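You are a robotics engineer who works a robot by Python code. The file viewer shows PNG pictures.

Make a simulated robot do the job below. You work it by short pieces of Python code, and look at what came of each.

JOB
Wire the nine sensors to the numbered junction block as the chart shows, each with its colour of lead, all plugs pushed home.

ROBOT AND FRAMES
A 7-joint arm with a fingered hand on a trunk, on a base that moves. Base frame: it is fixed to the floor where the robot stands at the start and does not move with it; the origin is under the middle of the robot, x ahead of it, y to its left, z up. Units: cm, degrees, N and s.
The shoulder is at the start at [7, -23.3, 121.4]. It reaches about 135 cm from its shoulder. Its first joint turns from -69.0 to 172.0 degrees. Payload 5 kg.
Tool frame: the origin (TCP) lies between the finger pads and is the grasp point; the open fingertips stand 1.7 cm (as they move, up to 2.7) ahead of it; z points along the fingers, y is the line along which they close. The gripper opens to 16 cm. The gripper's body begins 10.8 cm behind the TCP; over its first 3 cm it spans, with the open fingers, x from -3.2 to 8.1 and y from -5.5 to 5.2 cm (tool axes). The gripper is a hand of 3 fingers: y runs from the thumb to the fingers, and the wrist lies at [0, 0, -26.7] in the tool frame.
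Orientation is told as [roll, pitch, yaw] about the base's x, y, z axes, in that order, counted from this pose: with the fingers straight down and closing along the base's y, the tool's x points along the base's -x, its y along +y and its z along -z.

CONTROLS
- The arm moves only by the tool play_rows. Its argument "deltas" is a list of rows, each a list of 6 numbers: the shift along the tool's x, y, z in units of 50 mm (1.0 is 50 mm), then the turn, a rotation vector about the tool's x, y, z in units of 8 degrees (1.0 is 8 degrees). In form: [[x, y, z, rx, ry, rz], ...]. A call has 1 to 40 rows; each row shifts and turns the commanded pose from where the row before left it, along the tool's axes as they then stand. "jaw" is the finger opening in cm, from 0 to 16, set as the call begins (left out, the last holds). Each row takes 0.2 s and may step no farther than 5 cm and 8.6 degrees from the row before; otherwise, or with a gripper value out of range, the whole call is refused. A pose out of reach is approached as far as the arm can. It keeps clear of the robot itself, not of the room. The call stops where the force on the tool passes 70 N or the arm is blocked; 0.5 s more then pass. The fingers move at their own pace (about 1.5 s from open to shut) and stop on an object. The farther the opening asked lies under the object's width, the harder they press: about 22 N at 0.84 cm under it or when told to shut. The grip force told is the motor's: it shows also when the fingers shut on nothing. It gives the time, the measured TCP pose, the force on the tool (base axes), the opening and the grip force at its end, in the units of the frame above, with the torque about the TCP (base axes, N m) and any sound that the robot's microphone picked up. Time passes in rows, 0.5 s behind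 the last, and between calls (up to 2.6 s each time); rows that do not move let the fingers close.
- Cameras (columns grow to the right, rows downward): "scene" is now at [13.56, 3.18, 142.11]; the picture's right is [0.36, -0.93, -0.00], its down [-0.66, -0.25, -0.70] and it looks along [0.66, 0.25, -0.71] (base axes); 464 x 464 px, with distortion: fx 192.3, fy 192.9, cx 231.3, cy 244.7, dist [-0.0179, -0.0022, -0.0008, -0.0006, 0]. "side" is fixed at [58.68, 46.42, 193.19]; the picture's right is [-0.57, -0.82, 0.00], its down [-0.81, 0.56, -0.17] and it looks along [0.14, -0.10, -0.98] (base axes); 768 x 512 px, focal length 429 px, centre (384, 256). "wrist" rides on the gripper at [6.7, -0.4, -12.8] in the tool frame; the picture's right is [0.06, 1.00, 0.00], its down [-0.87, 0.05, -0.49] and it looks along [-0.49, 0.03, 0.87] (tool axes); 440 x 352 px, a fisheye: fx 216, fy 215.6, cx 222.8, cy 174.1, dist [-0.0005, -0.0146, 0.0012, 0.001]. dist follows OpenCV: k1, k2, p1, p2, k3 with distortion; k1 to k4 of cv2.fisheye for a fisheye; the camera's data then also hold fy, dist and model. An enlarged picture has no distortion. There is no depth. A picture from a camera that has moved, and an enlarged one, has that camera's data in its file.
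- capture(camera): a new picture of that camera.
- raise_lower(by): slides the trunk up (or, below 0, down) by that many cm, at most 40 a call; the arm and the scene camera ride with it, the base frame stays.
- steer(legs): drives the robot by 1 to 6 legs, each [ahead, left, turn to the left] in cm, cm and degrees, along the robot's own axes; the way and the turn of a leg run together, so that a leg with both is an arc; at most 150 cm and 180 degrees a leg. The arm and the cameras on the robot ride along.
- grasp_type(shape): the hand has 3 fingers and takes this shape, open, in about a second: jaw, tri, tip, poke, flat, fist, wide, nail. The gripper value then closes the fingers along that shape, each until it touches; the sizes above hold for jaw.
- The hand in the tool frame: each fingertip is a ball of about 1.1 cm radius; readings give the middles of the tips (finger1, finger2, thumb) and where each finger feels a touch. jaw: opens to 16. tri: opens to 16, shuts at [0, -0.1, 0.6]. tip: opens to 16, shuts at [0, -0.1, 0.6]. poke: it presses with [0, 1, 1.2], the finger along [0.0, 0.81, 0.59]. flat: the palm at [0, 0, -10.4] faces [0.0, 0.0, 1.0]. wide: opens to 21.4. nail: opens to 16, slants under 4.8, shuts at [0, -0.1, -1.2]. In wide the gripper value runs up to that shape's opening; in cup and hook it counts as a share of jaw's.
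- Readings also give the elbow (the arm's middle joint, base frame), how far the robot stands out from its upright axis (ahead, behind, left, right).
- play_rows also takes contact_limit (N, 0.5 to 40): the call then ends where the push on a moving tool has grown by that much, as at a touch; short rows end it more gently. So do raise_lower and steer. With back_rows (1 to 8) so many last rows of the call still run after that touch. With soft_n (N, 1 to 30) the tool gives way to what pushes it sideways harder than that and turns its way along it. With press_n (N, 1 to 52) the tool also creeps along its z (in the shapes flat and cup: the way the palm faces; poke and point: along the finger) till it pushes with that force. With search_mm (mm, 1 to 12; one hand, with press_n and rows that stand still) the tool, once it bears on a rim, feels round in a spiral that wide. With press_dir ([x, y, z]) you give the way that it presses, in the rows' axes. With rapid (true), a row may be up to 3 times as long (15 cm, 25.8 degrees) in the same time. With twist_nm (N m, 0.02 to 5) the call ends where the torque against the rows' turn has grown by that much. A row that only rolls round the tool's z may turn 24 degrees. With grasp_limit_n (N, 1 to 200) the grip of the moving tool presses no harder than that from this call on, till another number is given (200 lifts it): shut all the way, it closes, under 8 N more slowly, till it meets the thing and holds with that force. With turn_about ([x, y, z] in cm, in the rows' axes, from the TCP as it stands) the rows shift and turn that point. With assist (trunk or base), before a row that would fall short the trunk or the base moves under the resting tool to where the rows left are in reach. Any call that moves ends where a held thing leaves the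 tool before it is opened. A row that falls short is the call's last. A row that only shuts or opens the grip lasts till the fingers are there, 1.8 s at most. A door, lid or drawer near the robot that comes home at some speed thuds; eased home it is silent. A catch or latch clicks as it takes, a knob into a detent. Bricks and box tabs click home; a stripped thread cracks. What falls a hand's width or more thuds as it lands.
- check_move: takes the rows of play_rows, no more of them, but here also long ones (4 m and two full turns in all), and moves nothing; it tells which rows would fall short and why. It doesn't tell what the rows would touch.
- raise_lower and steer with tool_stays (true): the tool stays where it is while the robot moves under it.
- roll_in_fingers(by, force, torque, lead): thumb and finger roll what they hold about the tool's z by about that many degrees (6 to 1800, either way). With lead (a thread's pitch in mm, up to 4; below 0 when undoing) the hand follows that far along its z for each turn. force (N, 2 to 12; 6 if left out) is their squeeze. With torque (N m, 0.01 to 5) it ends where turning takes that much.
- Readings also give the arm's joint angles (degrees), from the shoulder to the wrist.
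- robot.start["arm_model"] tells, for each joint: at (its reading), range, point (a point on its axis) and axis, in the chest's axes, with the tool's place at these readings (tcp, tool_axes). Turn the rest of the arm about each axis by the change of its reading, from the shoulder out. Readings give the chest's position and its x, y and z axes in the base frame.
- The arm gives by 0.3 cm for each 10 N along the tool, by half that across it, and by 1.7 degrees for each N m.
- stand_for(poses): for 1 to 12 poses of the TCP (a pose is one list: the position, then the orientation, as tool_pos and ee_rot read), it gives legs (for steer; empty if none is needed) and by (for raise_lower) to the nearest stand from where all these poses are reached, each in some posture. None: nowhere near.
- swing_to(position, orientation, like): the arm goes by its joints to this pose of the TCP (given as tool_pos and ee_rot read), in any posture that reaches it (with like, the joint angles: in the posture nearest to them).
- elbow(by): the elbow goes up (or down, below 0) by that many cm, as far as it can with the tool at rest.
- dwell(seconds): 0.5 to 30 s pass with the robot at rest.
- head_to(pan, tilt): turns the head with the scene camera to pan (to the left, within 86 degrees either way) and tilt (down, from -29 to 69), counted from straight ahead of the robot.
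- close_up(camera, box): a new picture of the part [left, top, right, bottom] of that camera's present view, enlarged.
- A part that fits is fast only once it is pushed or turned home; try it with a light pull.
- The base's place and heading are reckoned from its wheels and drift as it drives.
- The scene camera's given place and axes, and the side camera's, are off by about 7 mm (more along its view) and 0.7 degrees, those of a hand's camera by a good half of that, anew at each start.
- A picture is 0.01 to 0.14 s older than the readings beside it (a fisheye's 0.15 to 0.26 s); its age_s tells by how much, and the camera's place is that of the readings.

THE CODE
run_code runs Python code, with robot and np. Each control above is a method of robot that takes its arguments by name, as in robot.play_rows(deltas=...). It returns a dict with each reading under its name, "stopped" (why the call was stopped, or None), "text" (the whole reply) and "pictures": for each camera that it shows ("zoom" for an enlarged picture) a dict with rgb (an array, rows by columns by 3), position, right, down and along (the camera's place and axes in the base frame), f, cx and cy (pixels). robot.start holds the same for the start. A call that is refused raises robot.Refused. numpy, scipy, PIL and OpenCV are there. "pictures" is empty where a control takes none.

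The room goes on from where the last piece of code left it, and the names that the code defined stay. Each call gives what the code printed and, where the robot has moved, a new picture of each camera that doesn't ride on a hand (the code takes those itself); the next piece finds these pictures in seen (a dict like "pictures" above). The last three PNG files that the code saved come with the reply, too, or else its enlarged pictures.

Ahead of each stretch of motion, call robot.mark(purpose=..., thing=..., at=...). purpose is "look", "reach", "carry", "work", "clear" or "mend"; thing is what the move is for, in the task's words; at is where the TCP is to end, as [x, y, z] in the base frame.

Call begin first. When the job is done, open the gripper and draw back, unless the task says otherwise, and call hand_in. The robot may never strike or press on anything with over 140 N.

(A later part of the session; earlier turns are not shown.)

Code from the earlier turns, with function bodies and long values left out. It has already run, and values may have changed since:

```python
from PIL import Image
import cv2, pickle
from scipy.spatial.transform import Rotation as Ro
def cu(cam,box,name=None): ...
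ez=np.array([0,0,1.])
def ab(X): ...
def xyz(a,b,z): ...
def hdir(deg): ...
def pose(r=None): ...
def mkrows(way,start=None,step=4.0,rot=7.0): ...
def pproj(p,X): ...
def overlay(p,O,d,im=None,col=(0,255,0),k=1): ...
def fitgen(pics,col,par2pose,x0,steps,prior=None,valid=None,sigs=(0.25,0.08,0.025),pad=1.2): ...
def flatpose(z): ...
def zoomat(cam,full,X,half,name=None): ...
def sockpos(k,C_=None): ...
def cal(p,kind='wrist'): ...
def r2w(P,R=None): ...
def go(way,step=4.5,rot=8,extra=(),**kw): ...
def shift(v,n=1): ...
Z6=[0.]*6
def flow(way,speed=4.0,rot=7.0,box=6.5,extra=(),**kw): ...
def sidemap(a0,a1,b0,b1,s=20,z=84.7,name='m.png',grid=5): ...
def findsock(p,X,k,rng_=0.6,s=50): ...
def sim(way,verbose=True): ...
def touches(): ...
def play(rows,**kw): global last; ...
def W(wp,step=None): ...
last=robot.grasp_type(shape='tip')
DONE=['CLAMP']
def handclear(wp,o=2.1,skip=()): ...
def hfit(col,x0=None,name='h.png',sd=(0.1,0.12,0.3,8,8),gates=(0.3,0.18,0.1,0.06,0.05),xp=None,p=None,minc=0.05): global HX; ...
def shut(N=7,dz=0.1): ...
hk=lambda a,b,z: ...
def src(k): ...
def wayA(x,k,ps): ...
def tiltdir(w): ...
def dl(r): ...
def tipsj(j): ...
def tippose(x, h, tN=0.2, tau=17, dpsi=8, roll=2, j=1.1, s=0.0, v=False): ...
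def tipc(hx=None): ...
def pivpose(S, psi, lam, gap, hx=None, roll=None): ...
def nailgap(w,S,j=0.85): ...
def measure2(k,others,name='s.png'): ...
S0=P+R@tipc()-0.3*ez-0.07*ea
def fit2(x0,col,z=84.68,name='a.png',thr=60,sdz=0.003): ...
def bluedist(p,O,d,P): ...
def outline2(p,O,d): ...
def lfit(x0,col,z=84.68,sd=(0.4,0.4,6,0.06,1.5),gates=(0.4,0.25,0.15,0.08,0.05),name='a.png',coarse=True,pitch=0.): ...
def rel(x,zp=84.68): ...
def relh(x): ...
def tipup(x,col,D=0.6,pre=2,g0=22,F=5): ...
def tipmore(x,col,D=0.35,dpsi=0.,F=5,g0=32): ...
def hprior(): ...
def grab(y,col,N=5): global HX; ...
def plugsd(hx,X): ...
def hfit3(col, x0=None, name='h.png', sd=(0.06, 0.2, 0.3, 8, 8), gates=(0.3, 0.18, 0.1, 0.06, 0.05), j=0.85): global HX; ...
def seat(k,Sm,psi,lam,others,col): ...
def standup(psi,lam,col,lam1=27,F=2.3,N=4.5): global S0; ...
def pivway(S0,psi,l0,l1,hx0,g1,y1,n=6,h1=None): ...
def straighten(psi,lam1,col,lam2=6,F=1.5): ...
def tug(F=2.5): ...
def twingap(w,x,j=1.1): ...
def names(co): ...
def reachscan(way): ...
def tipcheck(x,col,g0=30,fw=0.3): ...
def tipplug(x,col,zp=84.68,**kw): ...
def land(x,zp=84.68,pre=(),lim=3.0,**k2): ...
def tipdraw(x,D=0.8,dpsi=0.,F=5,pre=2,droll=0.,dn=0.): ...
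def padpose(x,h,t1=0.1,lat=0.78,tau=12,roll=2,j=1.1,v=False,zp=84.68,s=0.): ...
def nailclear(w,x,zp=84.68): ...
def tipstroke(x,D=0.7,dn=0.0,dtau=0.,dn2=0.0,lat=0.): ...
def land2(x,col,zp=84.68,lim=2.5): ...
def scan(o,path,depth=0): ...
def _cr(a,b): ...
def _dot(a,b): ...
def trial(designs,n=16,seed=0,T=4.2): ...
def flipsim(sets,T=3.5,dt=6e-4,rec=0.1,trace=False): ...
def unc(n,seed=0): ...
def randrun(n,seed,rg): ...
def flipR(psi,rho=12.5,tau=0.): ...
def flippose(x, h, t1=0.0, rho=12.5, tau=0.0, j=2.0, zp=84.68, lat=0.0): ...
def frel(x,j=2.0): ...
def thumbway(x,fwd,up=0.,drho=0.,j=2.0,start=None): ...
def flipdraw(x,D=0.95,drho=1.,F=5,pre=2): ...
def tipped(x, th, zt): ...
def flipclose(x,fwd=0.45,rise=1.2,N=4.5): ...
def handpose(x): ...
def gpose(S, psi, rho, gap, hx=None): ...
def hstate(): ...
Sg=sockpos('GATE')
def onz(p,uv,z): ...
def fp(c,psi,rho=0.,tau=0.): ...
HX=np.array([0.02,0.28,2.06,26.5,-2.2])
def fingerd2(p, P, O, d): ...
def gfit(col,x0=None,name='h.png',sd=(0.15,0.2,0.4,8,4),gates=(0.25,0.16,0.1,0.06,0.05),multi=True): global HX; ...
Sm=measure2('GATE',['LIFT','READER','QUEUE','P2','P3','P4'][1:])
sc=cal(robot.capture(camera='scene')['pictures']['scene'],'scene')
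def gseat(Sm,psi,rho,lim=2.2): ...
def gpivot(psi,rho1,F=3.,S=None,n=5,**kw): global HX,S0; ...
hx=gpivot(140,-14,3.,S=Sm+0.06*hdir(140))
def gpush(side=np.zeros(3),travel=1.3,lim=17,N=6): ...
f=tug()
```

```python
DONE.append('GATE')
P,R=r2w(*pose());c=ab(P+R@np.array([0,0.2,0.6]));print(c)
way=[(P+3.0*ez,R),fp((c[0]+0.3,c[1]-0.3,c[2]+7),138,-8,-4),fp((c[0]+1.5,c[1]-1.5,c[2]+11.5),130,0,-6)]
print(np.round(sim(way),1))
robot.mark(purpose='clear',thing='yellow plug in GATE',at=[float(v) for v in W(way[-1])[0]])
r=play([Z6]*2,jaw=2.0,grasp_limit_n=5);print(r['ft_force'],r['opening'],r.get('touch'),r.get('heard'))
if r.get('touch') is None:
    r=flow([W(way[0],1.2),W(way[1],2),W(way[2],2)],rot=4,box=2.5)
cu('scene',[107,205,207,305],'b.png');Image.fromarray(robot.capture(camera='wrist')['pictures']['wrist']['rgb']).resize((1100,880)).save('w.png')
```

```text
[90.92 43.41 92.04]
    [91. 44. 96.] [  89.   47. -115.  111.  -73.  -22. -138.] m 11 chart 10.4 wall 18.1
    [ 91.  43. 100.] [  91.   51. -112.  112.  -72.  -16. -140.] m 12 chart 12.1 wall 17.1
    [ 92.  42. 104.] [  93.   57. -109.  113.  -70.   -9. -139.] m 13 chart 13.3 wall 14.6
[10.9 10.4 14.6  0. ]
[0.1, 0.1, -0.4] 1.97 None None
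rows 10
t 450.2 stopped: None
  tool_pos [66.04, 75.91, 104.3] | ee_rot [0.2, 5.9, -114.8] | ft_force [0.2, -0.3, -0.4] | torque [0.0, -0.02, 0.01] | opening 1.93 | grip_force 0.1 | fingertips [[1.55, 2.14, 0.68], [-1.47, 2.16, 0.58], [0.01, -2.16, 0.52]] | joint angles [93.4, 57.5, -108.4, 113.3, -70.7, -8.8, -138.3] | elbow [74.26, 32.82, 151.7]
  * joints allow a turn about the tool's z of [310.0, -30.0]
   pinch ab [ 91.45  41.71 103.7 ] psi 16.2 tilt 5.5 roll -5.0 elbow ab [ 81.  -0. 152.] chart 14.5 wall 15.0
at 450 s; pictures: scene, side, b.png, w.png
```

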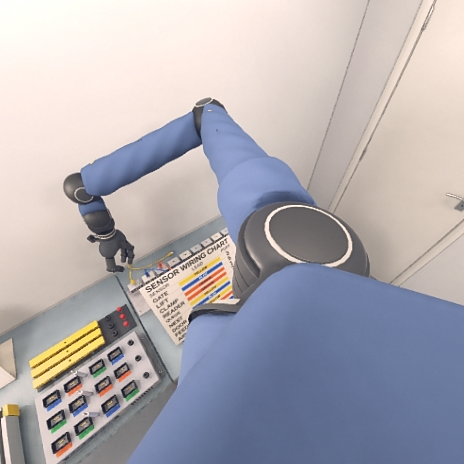

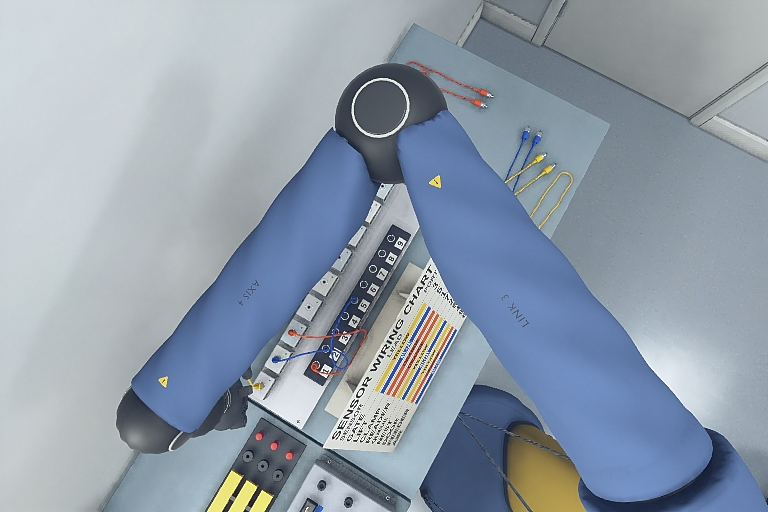

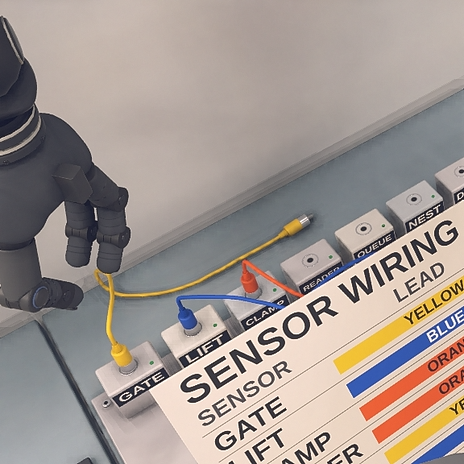

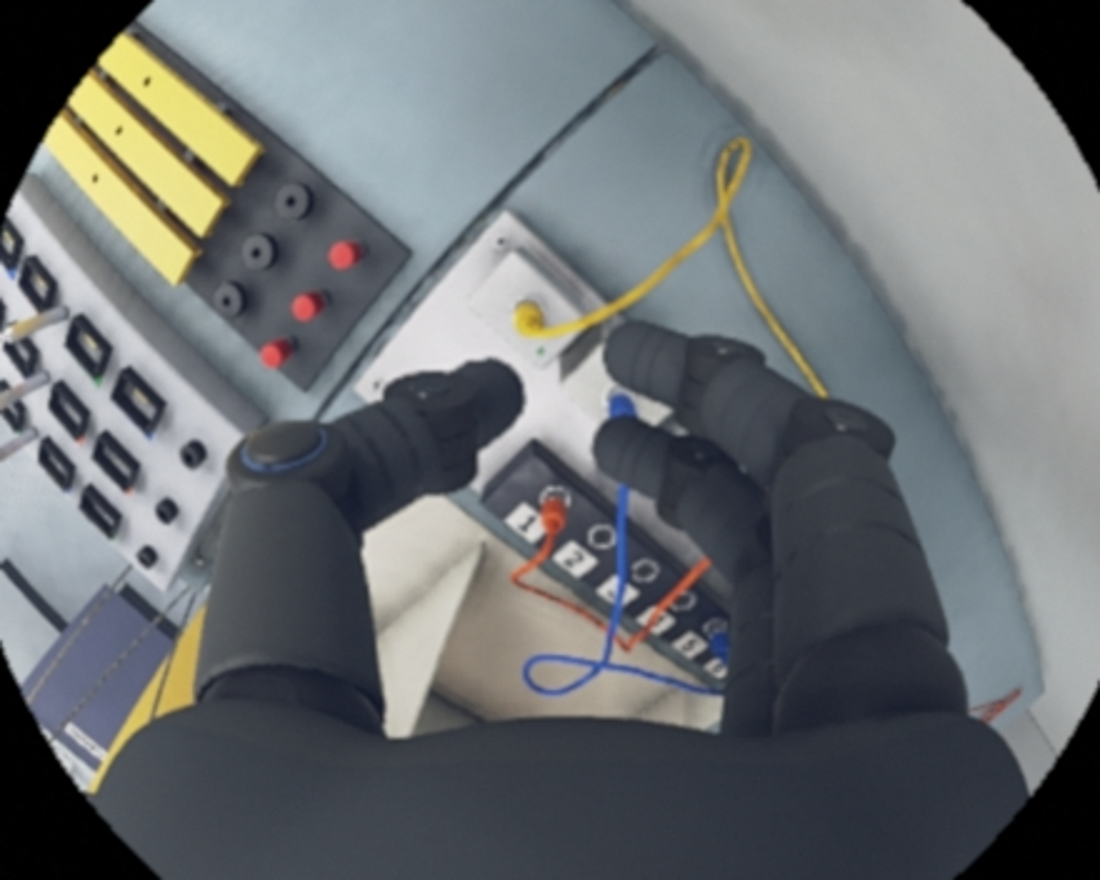

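```python
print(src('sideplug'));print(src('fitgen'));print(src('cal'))
p=cal(cu('scene',[107,205,207,305]),'scene');print(ab(onz(p,(313,217),84.68)),ab(onz(p,(280,236),84.68)))
```

```text
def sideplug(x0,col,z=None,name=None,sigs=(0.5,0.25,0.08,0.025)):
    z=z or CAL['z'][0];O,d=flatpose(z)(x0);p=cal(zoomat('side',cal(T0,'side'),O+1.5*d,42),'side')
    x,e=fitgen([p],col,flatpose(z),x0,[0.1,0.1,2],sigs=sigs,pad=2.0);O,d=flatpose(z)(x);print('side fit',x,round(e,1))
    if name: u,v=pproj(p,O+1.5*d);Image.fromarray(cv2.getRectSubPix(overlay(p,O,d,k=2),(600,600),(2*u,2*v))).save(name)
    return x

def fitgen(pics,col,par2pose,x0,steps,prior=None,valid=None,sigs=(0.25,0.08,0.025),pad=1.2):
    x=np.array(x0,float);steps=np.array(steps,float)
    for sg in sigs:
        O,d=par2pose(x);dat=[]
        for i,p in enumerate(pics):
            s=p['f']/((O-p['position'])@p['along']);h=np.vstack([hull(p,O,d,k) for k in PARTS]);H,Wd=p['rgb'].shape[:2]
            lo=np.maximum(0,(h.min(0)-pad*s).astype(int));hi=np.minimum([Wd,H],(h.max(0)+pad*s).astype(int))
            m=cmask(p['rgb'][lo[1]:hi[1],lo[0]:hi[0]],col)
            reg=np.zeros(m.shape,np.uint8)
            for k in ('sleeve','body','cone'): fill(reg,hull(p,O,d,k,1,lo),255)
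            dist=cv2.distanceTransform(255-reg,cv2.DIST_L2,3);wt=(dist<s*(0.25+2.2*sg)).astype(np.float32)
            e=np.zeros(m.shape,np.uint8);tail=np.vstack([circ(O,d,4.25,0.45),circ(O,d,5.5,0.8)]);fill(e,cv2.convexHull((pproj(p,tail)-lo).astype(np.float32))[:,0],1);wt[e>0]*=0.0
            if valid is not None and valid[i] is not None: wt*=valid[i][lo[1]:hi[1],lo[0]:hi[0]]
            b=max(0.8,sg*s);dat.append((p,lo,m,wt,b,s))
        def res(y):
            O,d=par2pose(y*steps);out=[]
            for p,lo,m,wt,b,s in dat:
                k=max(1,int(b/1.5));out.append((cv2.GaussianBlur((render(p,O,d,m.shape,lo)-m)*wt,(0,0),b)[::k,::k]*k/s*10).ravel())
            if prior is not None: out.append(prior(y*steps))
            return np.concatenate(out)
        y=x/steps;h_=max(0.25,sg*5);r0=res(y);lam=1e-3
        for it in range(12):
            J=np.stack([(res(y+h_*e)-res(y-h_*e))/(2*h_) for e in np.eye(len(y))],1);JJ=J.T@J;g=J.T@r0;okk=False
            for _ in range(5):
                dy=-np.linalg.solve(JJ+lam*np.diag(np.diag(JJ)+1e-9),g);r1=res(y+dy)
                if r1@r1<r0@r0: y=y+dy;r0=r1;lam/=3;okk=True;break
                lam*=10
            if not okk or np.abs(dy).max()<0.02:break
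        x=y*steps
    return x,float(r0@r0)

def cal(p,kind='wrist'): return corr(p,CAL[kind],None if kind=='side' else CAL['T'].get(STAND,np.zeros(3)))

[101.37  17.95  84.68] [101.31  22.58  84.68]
at 450 s; pictures: 1077_zoom.png
```

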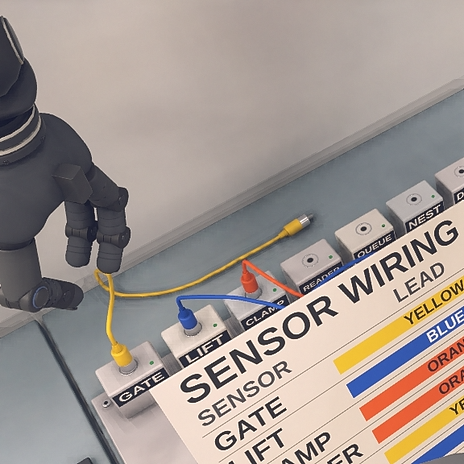

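```python
def sceneplug(x0,col,ref,z=84.68,name='a.png'):
    sc=cal(robot.capture(camera='scene')['pictures']['scene'],'scene');O,d=flatpose(z)(x0);p=cal(zoomat('scene',sc,O+1.5*d,38),'scene')
    x,e=fitgen([p],col,flatpose(z),x0,[0.1,0.1,2],sigs=(0.5,0.25,0.1),pad=2.0);O,d=flatpose(z)(x)
    Y,q=findsock(p,sockpos(ref),ref,0.8);print('scene fit',x,round(e,1),'ref off',ab(Y-sockpos(ref))[:2],'q %.2f'%q)
    if name: u,v=pproj(p,O+1.5*d);Image.fromarray(cv2.getRectSubPix(overlay(p,O,d,k=4),(600,600),(4*u,4*v))).save(name)
    return x
xt=sceneplug([101.35,18.8,-90],'y','READER')
way=[fp((94.5,39,104),85,2,-6),fp((97.5,34,102),30,4,-4),fp((99.8,28,98.5),-25,7,-2),fp((101,23,93),-75,11,0),flippose(xt,0.9,rho=12)]
print(np.round(sim(way),1));print([handclear(w_,2.0) for w_ in way])
```

```text
scene fit [101.79  18.7  -83.31] 2.7 ref off [0.13 0.34] q 0.55
    [ 94.  39. 105.] [  92.   59. -106.  111.  -74.  -10.  -96.] m 10 chart 15.0 wall 13.1
    [ 98.  34. 103.] [  89.   61. -105.  106.  -75.  -10.  -48.] m 9 chart 17.1 wall 9.5
    [100.  28.  99.] [  85.   63. -103.  102.  -75.  -13.    1.] m 9 chart 19.8 wall 6.9
    [101.  23.  94.] [  80.   62. -103.   94.  -77.  -14.   46.] m 7 chart 21.6 wall 4.0
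    [102.  21.  87.] [  75.   60. -104.   88.  -73.  -15.   50.] m 9 chart 22.9 wall 2.6
[ 7.1 15.   2.6  0. ]
['sens 12.8 block 17.4 wall 9.9 table 18.9 plug 7.3 LIFT', 'sens 10.9 block 16.9 wall 7.4 table 16.8 plug 6.5 LIFT', 'sens 8.4 block 15.4 wall 4.9 table 13.3 plug 4.8 CLAMP', 'sens 5.4 block 14.3 wall 7.0 table 7.7 plug 5.4 CLAMP', 'sens 4.8 block 13.8 wall 5.9 table 1.5 plug 6.3 CLAMP']
at 450 s; pictures: a.png
```

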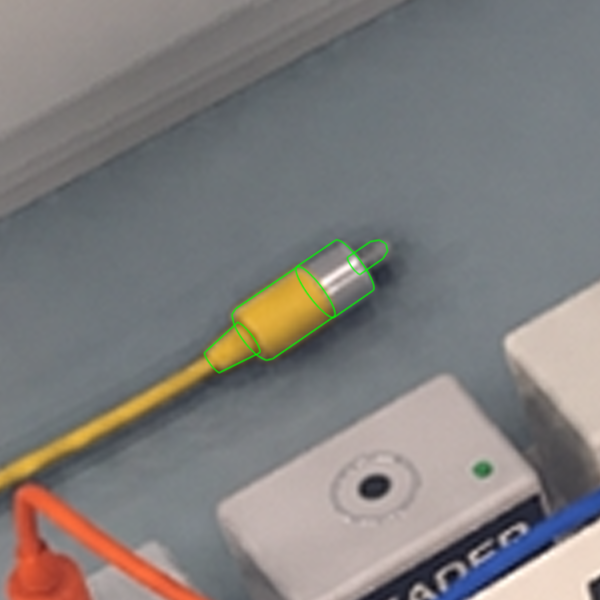

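```python
xt=xt-[0.13,0.34,0]
way=[fp((94.5,39,104),85,2,-6),fp((97.5,34,102),30,4,-4),fp((99.8,28,98.5),-25,7,-1),fp((101,23,93),-73,11,2),flippose(xt,0.9,rho=12,tau=1.5,zp=84.72)]
robot.mark(purpose='reach',thing='yellow lead, plug for port 3',at=[float(v) for v in W(flippose(xt,0,rho=12))[0]])
r=flow([W(w_) for w_ in way[:-1]]+[W(way[-1],1.6)],speed=2.5,rot=15,box=3.5,rapid=True)
xt=lfit(xt,'y',z=84.72,sd=(0.4,0.4,6,0.08,0.3));frel(xt);
```

```text
rows 22
t 454.8 stopped: None
  tool_pos [83.42, 60.42, 87.39] | ee_rot [-11.8, -1.4, 31.3] | ft_force [-0.1, 0.3, -0.2] | torque [-0.04, -0.02, 0.0] | opening 1.93 | grip_force 0.1 | fingertips [[1.55, 2.14, 0.68], [-1.47, 2.16, 0.58], [0.01, -2.16, 0.52]] | joint angles [75.8, 61.3, -103.8, 90.7, -72.1, -16.2, 51.5] | elbow [73.37, 28.46, 142.78]
  * joints allow a turn about the tool's z of [120.0, -230.0]
   pinch ab [102.04  20.59  86.91] psi 160.9 tilt -6.5 roll -12.8 elbow ab [ 79.  -4. 143.] chart 22.5 wall 3.7
lfit [101.13  18.58 -84.2   84.69   0.1 ] n 160 q 148 rms 0.008
   t/lat/up  thumb [-0.15 -0.39  2.63] f1 [3.97 1.13 1.69] f2 [ 4.03 -1.87  1.74]  yaw err 0.3
at 455 s; pictures: scene, side, a.png
```

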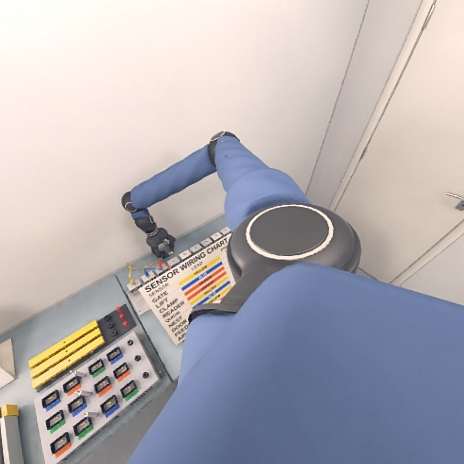

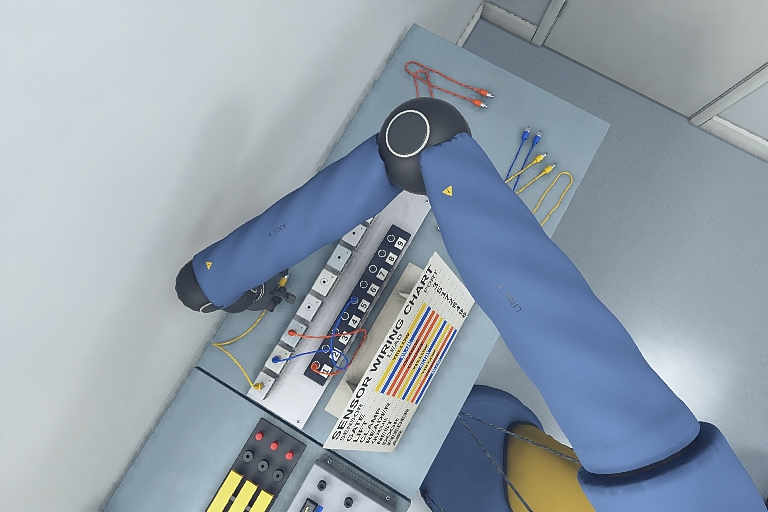

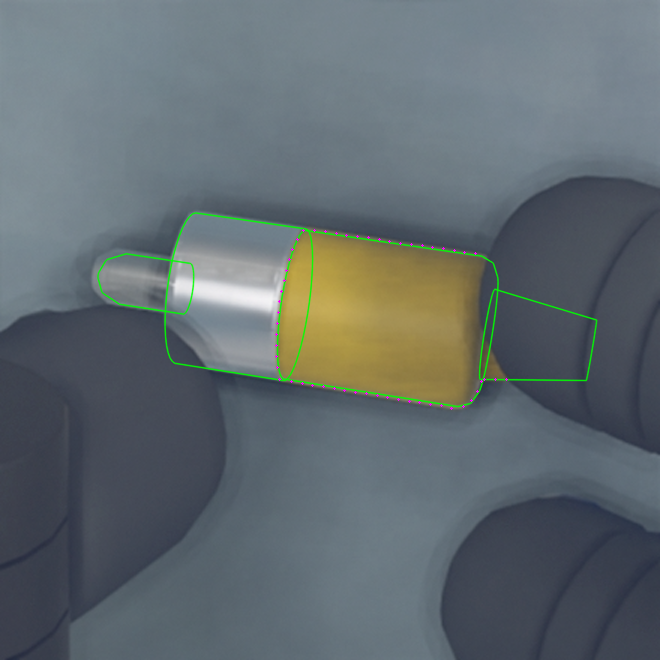

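```python
def flipland(x,col,rho=11.5,tau=0.,t1=0.05):
    kw=dict(rho=rho,tau=tau,zp=x[3],t1=t1)
    go([W(flippose(x,0.35,**kw),0.4),W(flippose(x,0.15,**kw),0.2),W(flippose(x,-0.45,**kw),0.15)],rot=3,contact_limit=2.2);touches()
    P,R=r2w(*pose());z=(P+R@tipsj(2.0)[2])[2]-1.79 if last.get('touch') and last['touch'][2] else x[3]
    y=lfit(x,col,z=z,sd=(0.3,0.3,5,0.04,1.0),coarse=False);o=frel(y);return y,o
yt,o_=flipland(xt,'y',tau=1.0)
```

```text
t 456.5 stopped: stopped in row 6: the force on the tool changed by as much as was asked; the commanded pose now lies on the row's line, as far along as the tool got
  tool_pos [83.39, 60.49, 86.69] | ee_rot [-11.8, -1.4, 30.9] | ft_force [0.0, 1.4, 0.9] | torque [-0.06, -0.01, 0.0] | opening 1.98 | grip_force 0.1 | fingertips [[1.55, 2.14, 0.68], [-1.47, 2.16, 0.58], [0.01, -2.16, 0.52]] | joint angles [75.1, 60.9, -103.7, 90.3, -71.7, -16.3, 52.0] | elbow [73.34, 28.75, 142.01]
  * touch [None, None, [0.16, -2.0, 1.63]]
  * joints allow a turn about the tool's z of [120.0, -230.0]
  * stopped in row 6 the force on the tool changed by as much as was asked; the commanded pose now lies on the row's line, as far along as the tool got
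   pinch ab [102.04  20.66  86.21] psi 160.5 tilt -6.5 roll -12.8 elbow ab [ 79.  -4. 142.] chart 22.0 wall 3.8
   touch [None, None, array([101.39,  18.49,  85.5 ])] tips [array([99.56, 22.57, 85.55]), array([102.56,  22.93,  85.72]), array([101.5 ,  18.58,  86.62])]
lfit [101.45  18.45 -84.38  84.82   0.46] n 186 q 167 rms 0.009
   t/lat/up  thumb [ 0.09 -0.08  1.79] f1 [4.22 1.43 0.88] f2 [ 4.26 -1.57  0.92]  yaw err 0.1
at 456 s; pictures: scene, side, a.png
```

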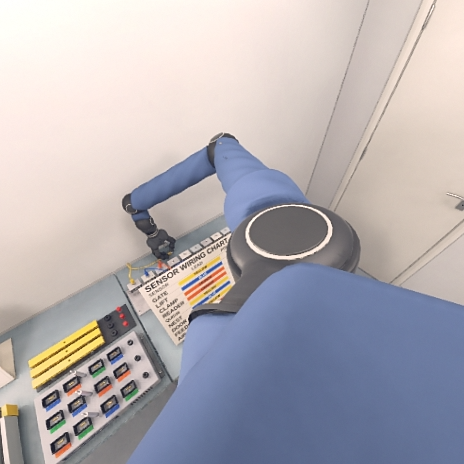

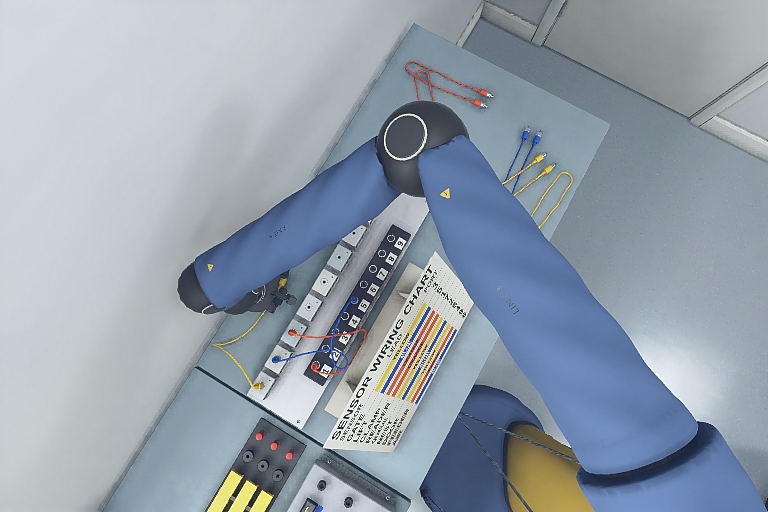

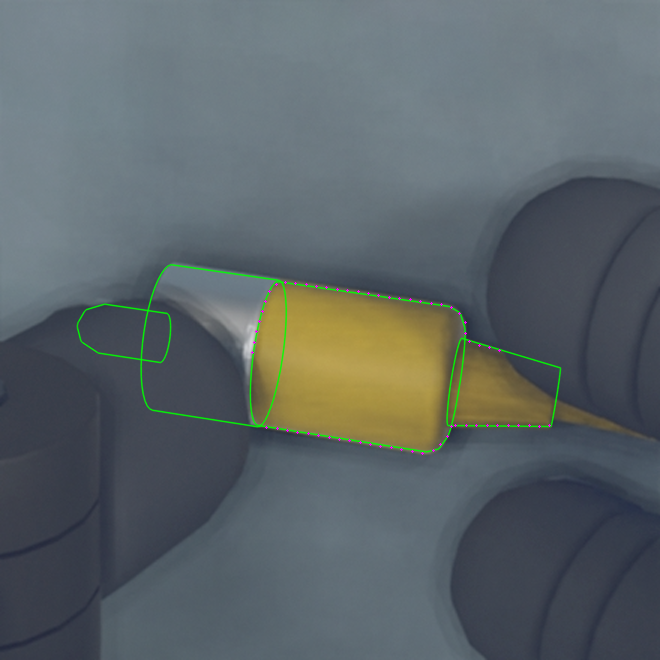

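```python
def fliptip(y,col,D=0.95,drho=0.7,F=5):
    flipdraw(y,D,drho,F);x_=tipped(y,26,y[3]-0.73);z=lfit(x_,col,z=x_[3],pitch=x_[4],sd=(0.3,0.3,6,0.1,10),coarse=False);o=frel(z)
    good=o[:2,2].mean()<-0.55 and abs(o[:2,1].mean())<0.4 and o[2,0]>-0.15;print('good',good);return z,good
def flipclose(x,fwd=0.4,rise=1.4,N=3.5):
    way=[W(thumbway(x,0.62*fwd,0.02),1),W(thumbway(x,fwd,0.16),1),W(thumbway(x,fwd,0.16+rise),0.3)]
    r=play(mkrows(way),jaw=0,grasp_limit_n=N);print('shut',r['stopped'],ab(np.array(r['ft_force'])),r['opening'],r['grip_force'],r['fingertips'],r.get('touch'));return r
zt,good=fliptip(yt,'y')
if good:
    flipclose(zt);gfit('y',x0=[0,0.2,2.1,27,0],sd=(0.15,0.2,0.5,10,5));print(hstate())
```

```text
draw None F fwd 1.2 lat -0.0 up 4.1 pinch ab [101.87  19.92  86.05] psi 160.2 tilt -6.3 roll -13.6
   touch [None, None, array([101.22,  18.37,  85.72])] tips [array([99.4 , 21.84, 85.38]), array([102.4 ,  22.18,  85.52]), array([101.33,  17.85,  86.49])]
lfit [101.29  18.33 -80.66  84.68 -31.17] n 167 q 155 rms 0.007
   t/lat/up  thumb [0.5  0.03 1.81] f1 [ 3.59  1.25 -1.21] f2 [ 3.46 -1.75 -1.1 ]  yaw err -3.9
good True
shut None [ 0.12  0.5  -0.6 ] 0.54 3.8 [[1.48, 0.37, 0.55], [-1.54, 0.53, 0.55], [-0.04, -2.06, 0.39]] [[0.75, 0.26, 0.39], [-0.61, 0.24, 0.47], [-0.01, -1.09, 0.9]]
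gfit [ 0.01 -0.07  2.31 25.71 -4.16] pin end [-0.2  -1.33  3.22] n 76 q 71 rms 0.007 sd [0.04 0.05 0.1  1.54 1.07] t of pads [2.65 2.5  1.64] gaps [-0.11  0.04  0.12]
pin tip [101.64  17.51  84.74] psi -84.6 rho 12.1 tau 1.1 lean [-8.43 34.37]
at 460 s; pictures: scene, side, a.png, h.png
```

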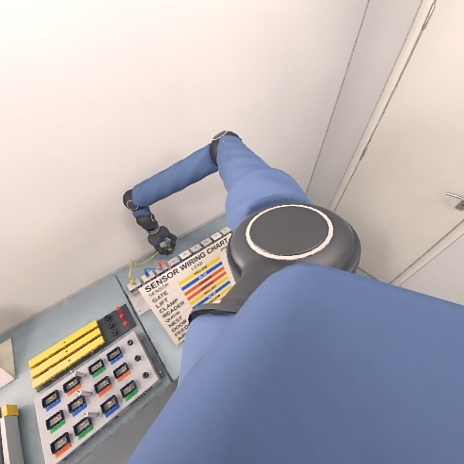

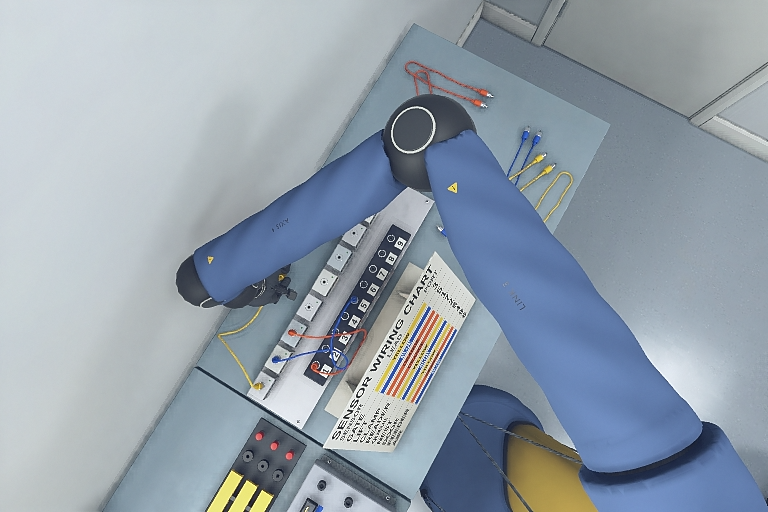

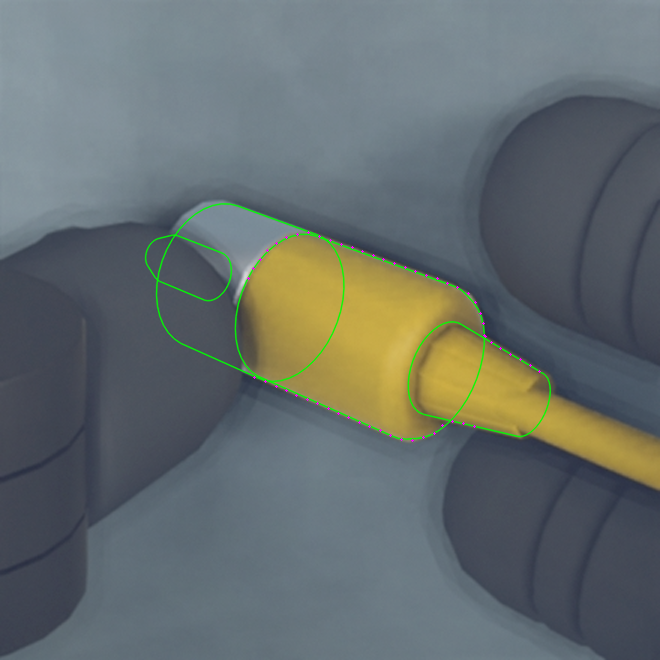

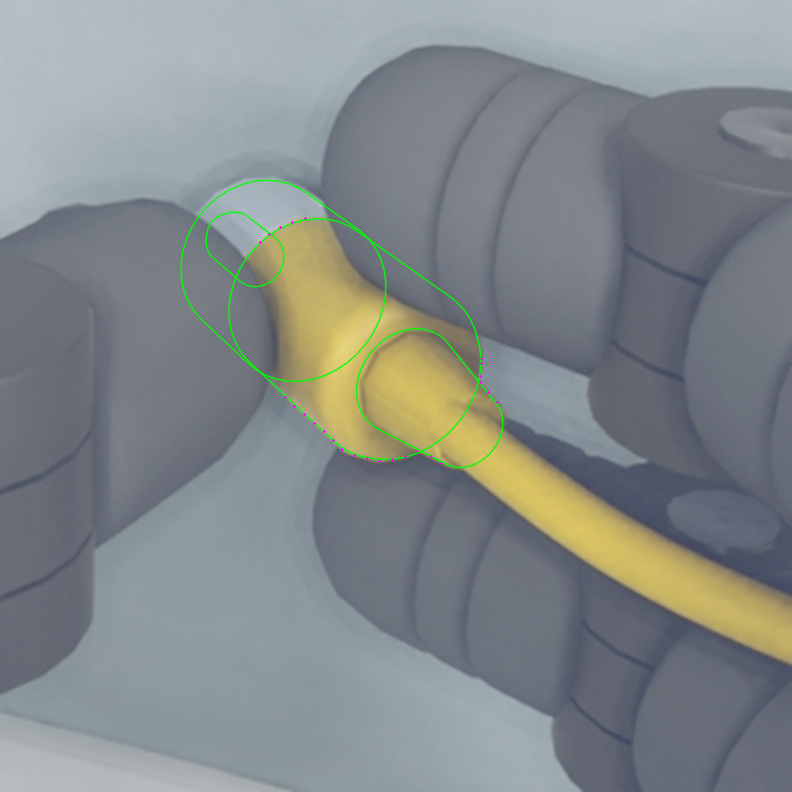

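```python
S3=sockpos('P3');print(ab(S3))
for psi in (-160,-180,-200,-220):
  for rho in (-14,-5):
    way=[fp((100,20,95),-95,8,0),fp((96,20,102),(psi-95)/2,2,0),fp((87,21,101),psi,rho/2,0),gpose(S3,psi,rho,1.2),gpose(S3,psi,rho,-0.9,[0,0.2,2.2,-rho,0])]
    print(psi,rho,np.round(sim(way,verbose=False),1),handclear(way[-1],0.5),'|',handclear(way[-1],2.0))
sidemap(70,100,8,46,s=22,z=95,name='m.png');
```

```text
[82.88 24.28 87.39]
-160 -14 [3.1 0.4 3.4 0. ] sens 2.7 block 0.8 wall 23.0 table 4.9 plug 4.2 CLAMP | sens 2.2 block 0.6 wall 22.7 table 5.1 plug 3.9 CLAMP
-160 -5 [3.1 3.7 3.4 0. ] sens 2.2 block 1.0 wall 22.1 table 4.8 plug 3.2 CLAMP | sens 1.7 block 1.0 wall 21.8 table 4.8 plug 2.9 CLAMP
-180 -14 [3.  0.1 3.4 0. ] sens 3.0 block 0.8 wall 23.3 table 4.9 plug 4.2 CLAMP | sens 2.5 block 0.6 wall 23.0 table 5.1 plug 3.9 CLAMP
-180 -5 [3.  3.6 3.4 0. ] sens 2.5 block 1.0 wall 22.3 table 4.8 plug 3.5 CLAMP | sens 1.9 block 1.0 wall 22.0 table 4.8 plug 3.2 CLAMP
-200 -14 [-14.8   0.4   3.4   0. ] sens 2.7 block 0.8 wall 23.0 table 4.9 plug 4.9 CLAMP | sens 2.2 block 0.6 wall 22.7 table 5.1 plug 4.7 CLAMP
-200 -5 [-9.4  3.7  3.4  0. ] sens 2.2 block 1.0 wall 22.1 table 4.8 plug 4.5 CLAMP | sens 1.7 block 1.0 wall 21.8 table 4.8 plug 4.4 CLAMP
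-220 -14 [-39.7   1.4   3.4   0. ] sens 2.7 block 0.8 wall 23.2 table 4.9 plug 4.6 P5 | sens 2.3 block 0.6 wall 23.0 table 5.1 plug 4.4 P5
-220 -5 [-30.7   4.1   3.4   0. ] sens 2.3 block 1.0 wall 22.5 table 4.8 plug 4.2 P5 | sens 1.8 block 1.0 wall 22.2 table 4.8 plug 4.1 P5
at 460 s; pictures: m.png
```

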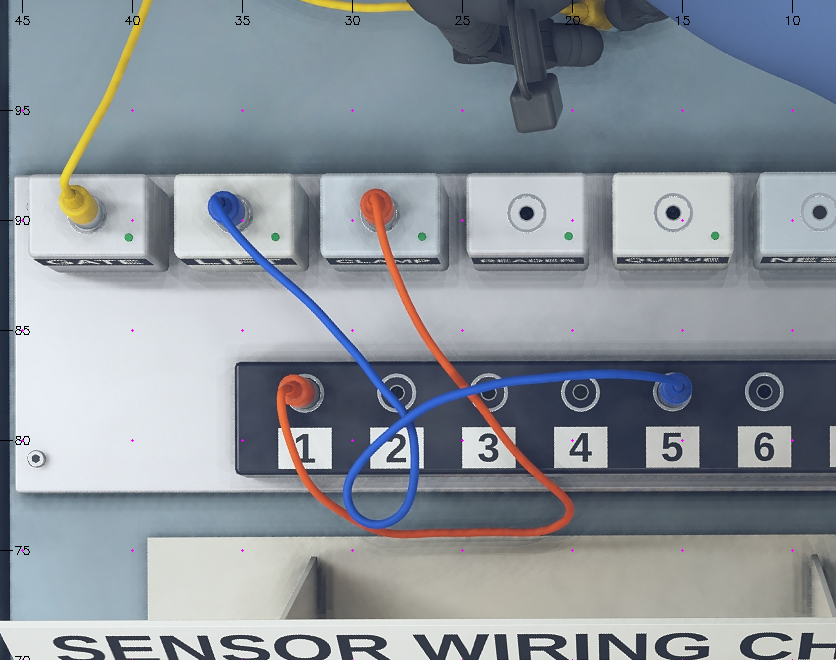

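```python
def lean(w,c,dirn,deg):
    # lean the hand's top toward dirn about the point c (tool frame)
    P,R=w;X=P+R@np.array(c);Q=Ro.from_rotvec(np.radians(deg)*hdir(dirn+90)).as_matrix();return X+Q@(P-X),Q@R
CG=[0,0.2,0.6]
way=[fp((100.5,20,93),-92,6,4),fp((98,20,98.5),-115,0,7),fp((92,20,101),-150,-5,5),fp((86.5,20.5,99.5),-168,-7,0),gpose(xyz(85.7,21.3,87.4),-170,-7,4.0),gpose(xyz(85.3,21.8,87.4),-170,-7,1.6),gpose(S3,-170,-7,1.2),gpose(S3,-170,-7,-0.9,[0,0,2.3,7,0])]
print(np.round(sim(way),1))
for w_ in way: print(handclear(w_,0.5),ab(w_[0]+w_[1]@tipc()))
```

```text
[100.  20.  94.] [  78.   68. -100.   97.  -73.  -14.   59.] m 11 chart 22.1 wall 4.3
    [98. 20. 99.] [ 80.  73. -96. 106. -74. -15.  84.] m 10 chart 19.2 wall 6.6
    [ 92.  20. 102.] [ 79.  77. -95. 116. -76. -16. 125.] m 8 chart 13.3 wall 10.6
    [ 86.  20. 100.] [ 77.  81. -95. 123. -71. -18. 145.] m 9 chart 7.7 wall 17.2
    [87. 21. 95.] [ 72.  81. -97. 119. -61. -17. 142.] m 18 chart 7.7 wall 20.0
    [86. 22. 93.] [ 71.  79. -99. 118. -59. -19. 141.] m 25 chart 7.0 wall 20.2
    [84. 24. 92.] [ 70.  78. -99. 121. -59. -21. 145.] m 23 chart 4.6 wall 22.2
    [83. 24. 90.] [  69.   75. -100.  121.  -62.  -26.  148.] m 22 chart 3.1 wall 22.9
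[7.7 3.1 4.3 0. ]
sens 5.5 block 14.5 wall 8.1 table 7.9 plug 7.2 CLAMP [100.81  18.19  90.58]
sens 8.2 block 15.7 wall 9.0 table 13.4 plug 8.4 CLAMP [97.82 18.39 95.93]
sens 9.8 block 13.8 wall 13.3 table 16.0 plug 8.1 CLAMP [91.09 18.97 98.29]
sens 8.7 block 10.9 wall 18.7 table 14.7 plug 7.1 P5 [85.37 20.05 96.72]
sens 3.6 block 5.9 wall 18.3 table 9.6 plug 4.9 CLAMP [85.7 21.3 91.7]
sens 1.5 block 3.5 wall 18.7 table 7.2 plug 4.2 CLAMP [85.3 21.8 89.3]
sens 2.8 block 3.1 wall 21.1 table 6.8 plug 3.0 CLAMP [82.88 24.28 88.89]
sens 2.3 block 1.1 wall 22.1 table 4.9 plug 3.2 CLAMP [81.92 23.9  86.93]
at 460 s; pictures: none, as the robot has not moved
```

```python
robot.mark(purpose='carry',thing='yellow lead to port 3',at=[float(v) for v in W(gpose(S3,-170,-7,0))[0]])
r=flow([W(w_) for w_ in way[:4]]+[W(way[4],1.8),W(way[5],1.2)],speed=2.5,rot=7,box=3.5)
gfit('y');print(hstate())
Image.fromarray(robot.capture(camera='wrist')['pictures']['wrist']['rgb']).resize((1100,880)).save('w.png')
```

```text
rows 22
t 465.3 stopped: None
  tool_pos [69.15, 55.31, 92.72] | ee_rot [7.2, 4.4, -55.0] | ft_force [-0.3, 0.4, -0.1] | torque [-0.01, 0.04, 0.01] | opening 0.53 | grip_force 3.4 | fingertips [[1.48, 0.37, 0.55], [-1.54, 0.53, 0.55], [-0.04, -2.06, 0.39]] | joint angles [71.3, 79.6, -99.0, 118.6, -59.0, -19.1, 141.3] | elbow [69.09, 11.59, 145.29]
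  * touch [[0.68, 0.18, 0.4], [-0.69, 0.15, 0.53], [0.02, -1.04, 0.95]]
  * joints allow a turn about the tool's z of [30.0, -310.0]
   pinch ab [86.27 21.4  92.13] psi 75.4 tilt 7.0 roll 2.0 elbow ab [ 68. -18. 145.] chart 6.6 wall 20.6
gfit [-0.   -0.05  2.36 25.98 -3.11] pin end [-0.16 -1.34  3.25] n 76 q 67 rms 0.013 sd [0.04 0.04 0.1  1.48 1.08] t of pads [2.67 2.57 1.66] gaps [-0.1   0.02  0.14]
pin tip [85.25 22.01 89.02] psi -170.4 rho -7.2 tau -4.4 lean [18.32  2.2 ]
at 465 s; pictures: scene, side, h.png, w.png
```

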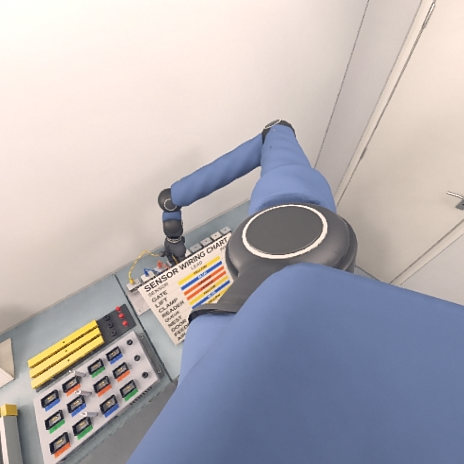

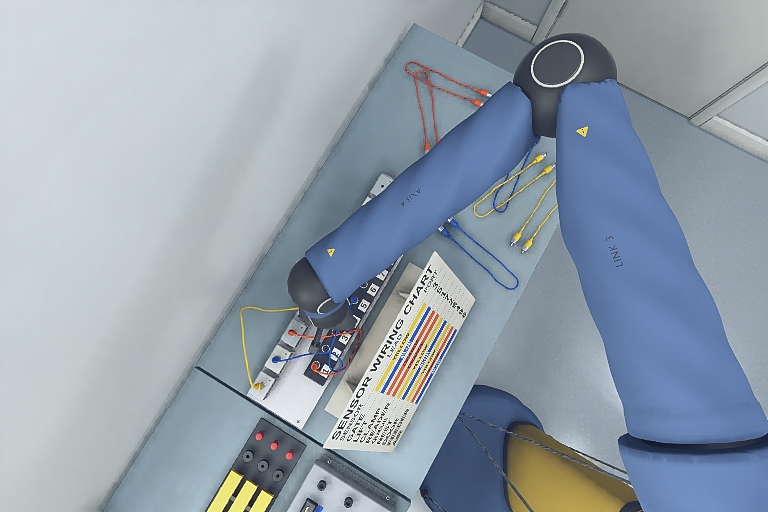

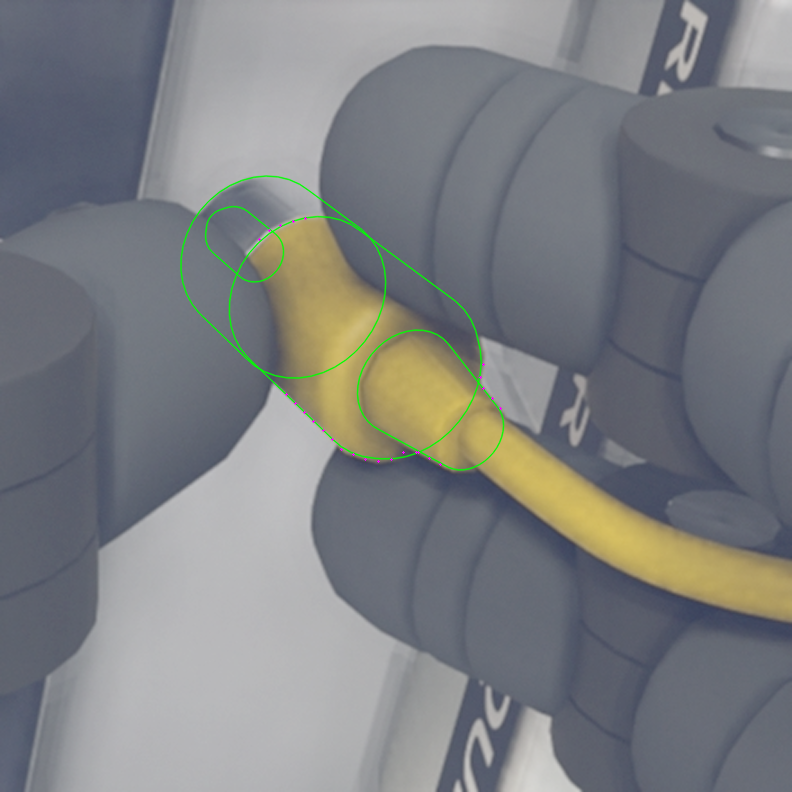

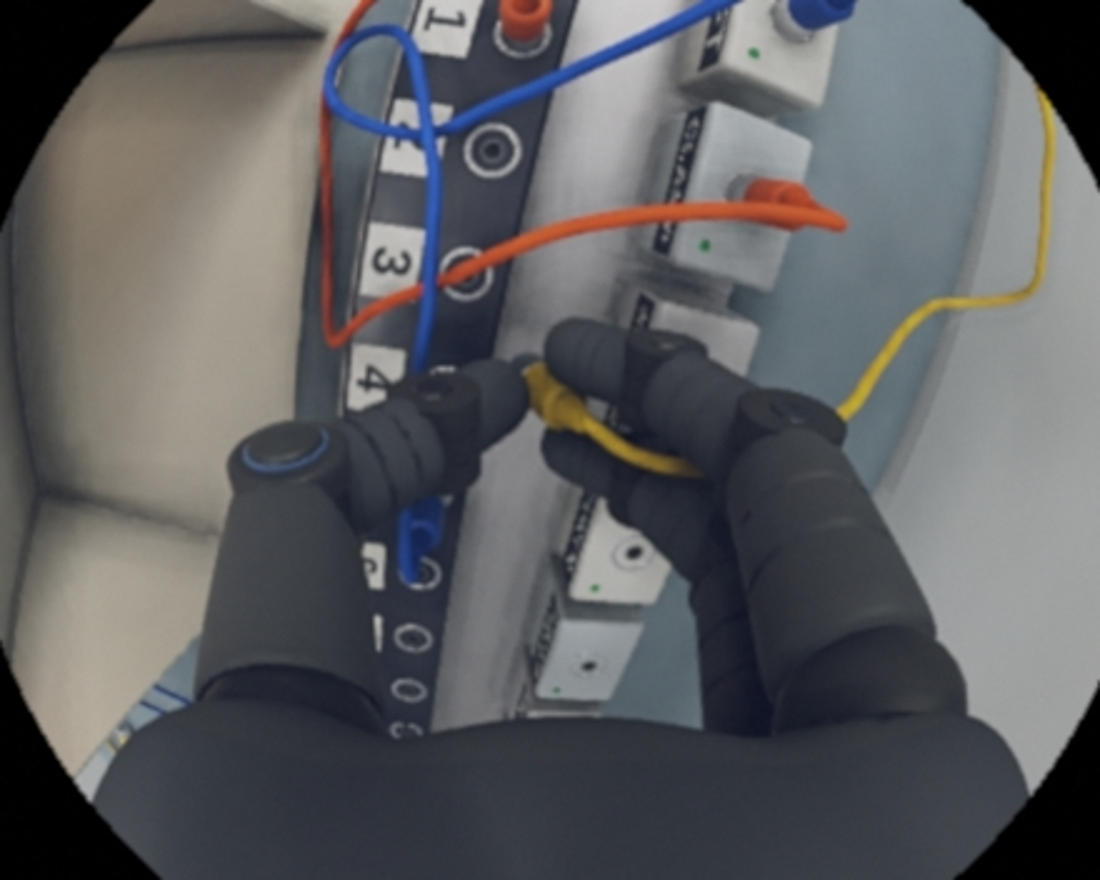

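```python
Sm=measure2('P3',['P2','P6','P7','QUEUE','NEST'],name=None)
r=flow([W(gpose(Sm,-170,-8,1.1))],speed=0.9,rot=3,box=2)
gfit('y');print(hstate())
Sm=measure2('P3',['P2','P6','P7','QUEUE','NEST'])
Image.fromarray(robot.capture(camera='wrist')['pictures']['wrist']['rgb']).resize((1100,880)).save('w.png')
```

```text
P3 off [-0.04  0.13] q 0.52
   P2 off [-0.05  0.13] q 0.75
   P6 off [-0.05  0.14] q 0.46
   P7 off [-0.04  0.16] q 0.73
   QUEUE off [-0.05  0.15] q 0.58
   NEST off [-0.05  0.18] q 0.51
socket shift [0.03 0.24 0.01] rot [0.09 0.09 0.09] sd [0.01 0.01 0.03] px 0.6 ['P3', 'P2', 'P6', 'P7', 'QUEUE', 'NEST']
pin end - socket [ 2.35 -2.51  1.61]
rows 6
t 466.7 stopped: None
  tool_pos [65.95, 56.54, 92.04] | ee_rot [8.1, 3.1, -54.8] | ft_force [0.6, -0.1, 0.2] | torque [0.01, -0.01, 0.0] | opening 0.53 | grip_force 2.9 | fingertips [[1.48, 0.37, 0.55], [-1.54, 0.53, 0.55], [-0.04, -2.06, 0.39]] | joint angles [70.1, 77.3, -98.9, 121.5, -60.1, -23.5, 145.9] | elbow [69.81, 13.37, 144.62]
  * touch [[0.66, 0.19, 0.4], [-0.71, 0.21, 0.55], [0.01, -1.12, 0.86]]
  * joints allow a turn about the tool's z of [20.0, -310.0]
   pinch ab [83.9  23.85 91.46] psi 75.6 tilt 6.2 roll 3.4 elbow ab [ 69. -16. 145.] chart 4.0 wall 22.8
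gfit [ 0.   -0.05  2.34 26.61 -2.22] pin end [-0.11 -1.36  3.23] n 73 q 64 rms 0.013 sd [0.04 0.04 0.1  1.54 1.13] t of pads [2.63 2.58 1.63] gaps [-0.1   0.02  0.13]
pin tip [82.9  24.45 88.35] psi -170.1 rho -8.1 tau -3.1 lean [18.01  2.55]
   P3 off [-0.12  0.24] q 0.20
   P2 off [-0.12  0.25] q 0.69
   P6 off [-0.1   0.16] q 0.31
   P7 off [-0.09  0.15] q 0.75
   QUEUE off [-0.1   0.24] q 0.55
   NEST off [-0.08  0.21] q 0.52
socket shift [-0.24  0.22 -0.03] rot [-0.12  0.08  0.25] sd [0.01 0.01 0.04] px 0.7 ['P3', 'P2', 'P6', 'P7', 'QUEUE', 'NEST']
pin end - socket [ 0.26 -0.05  0.99]
at 467 s; pictures: scene, side, h.png, s.png, w.png
```

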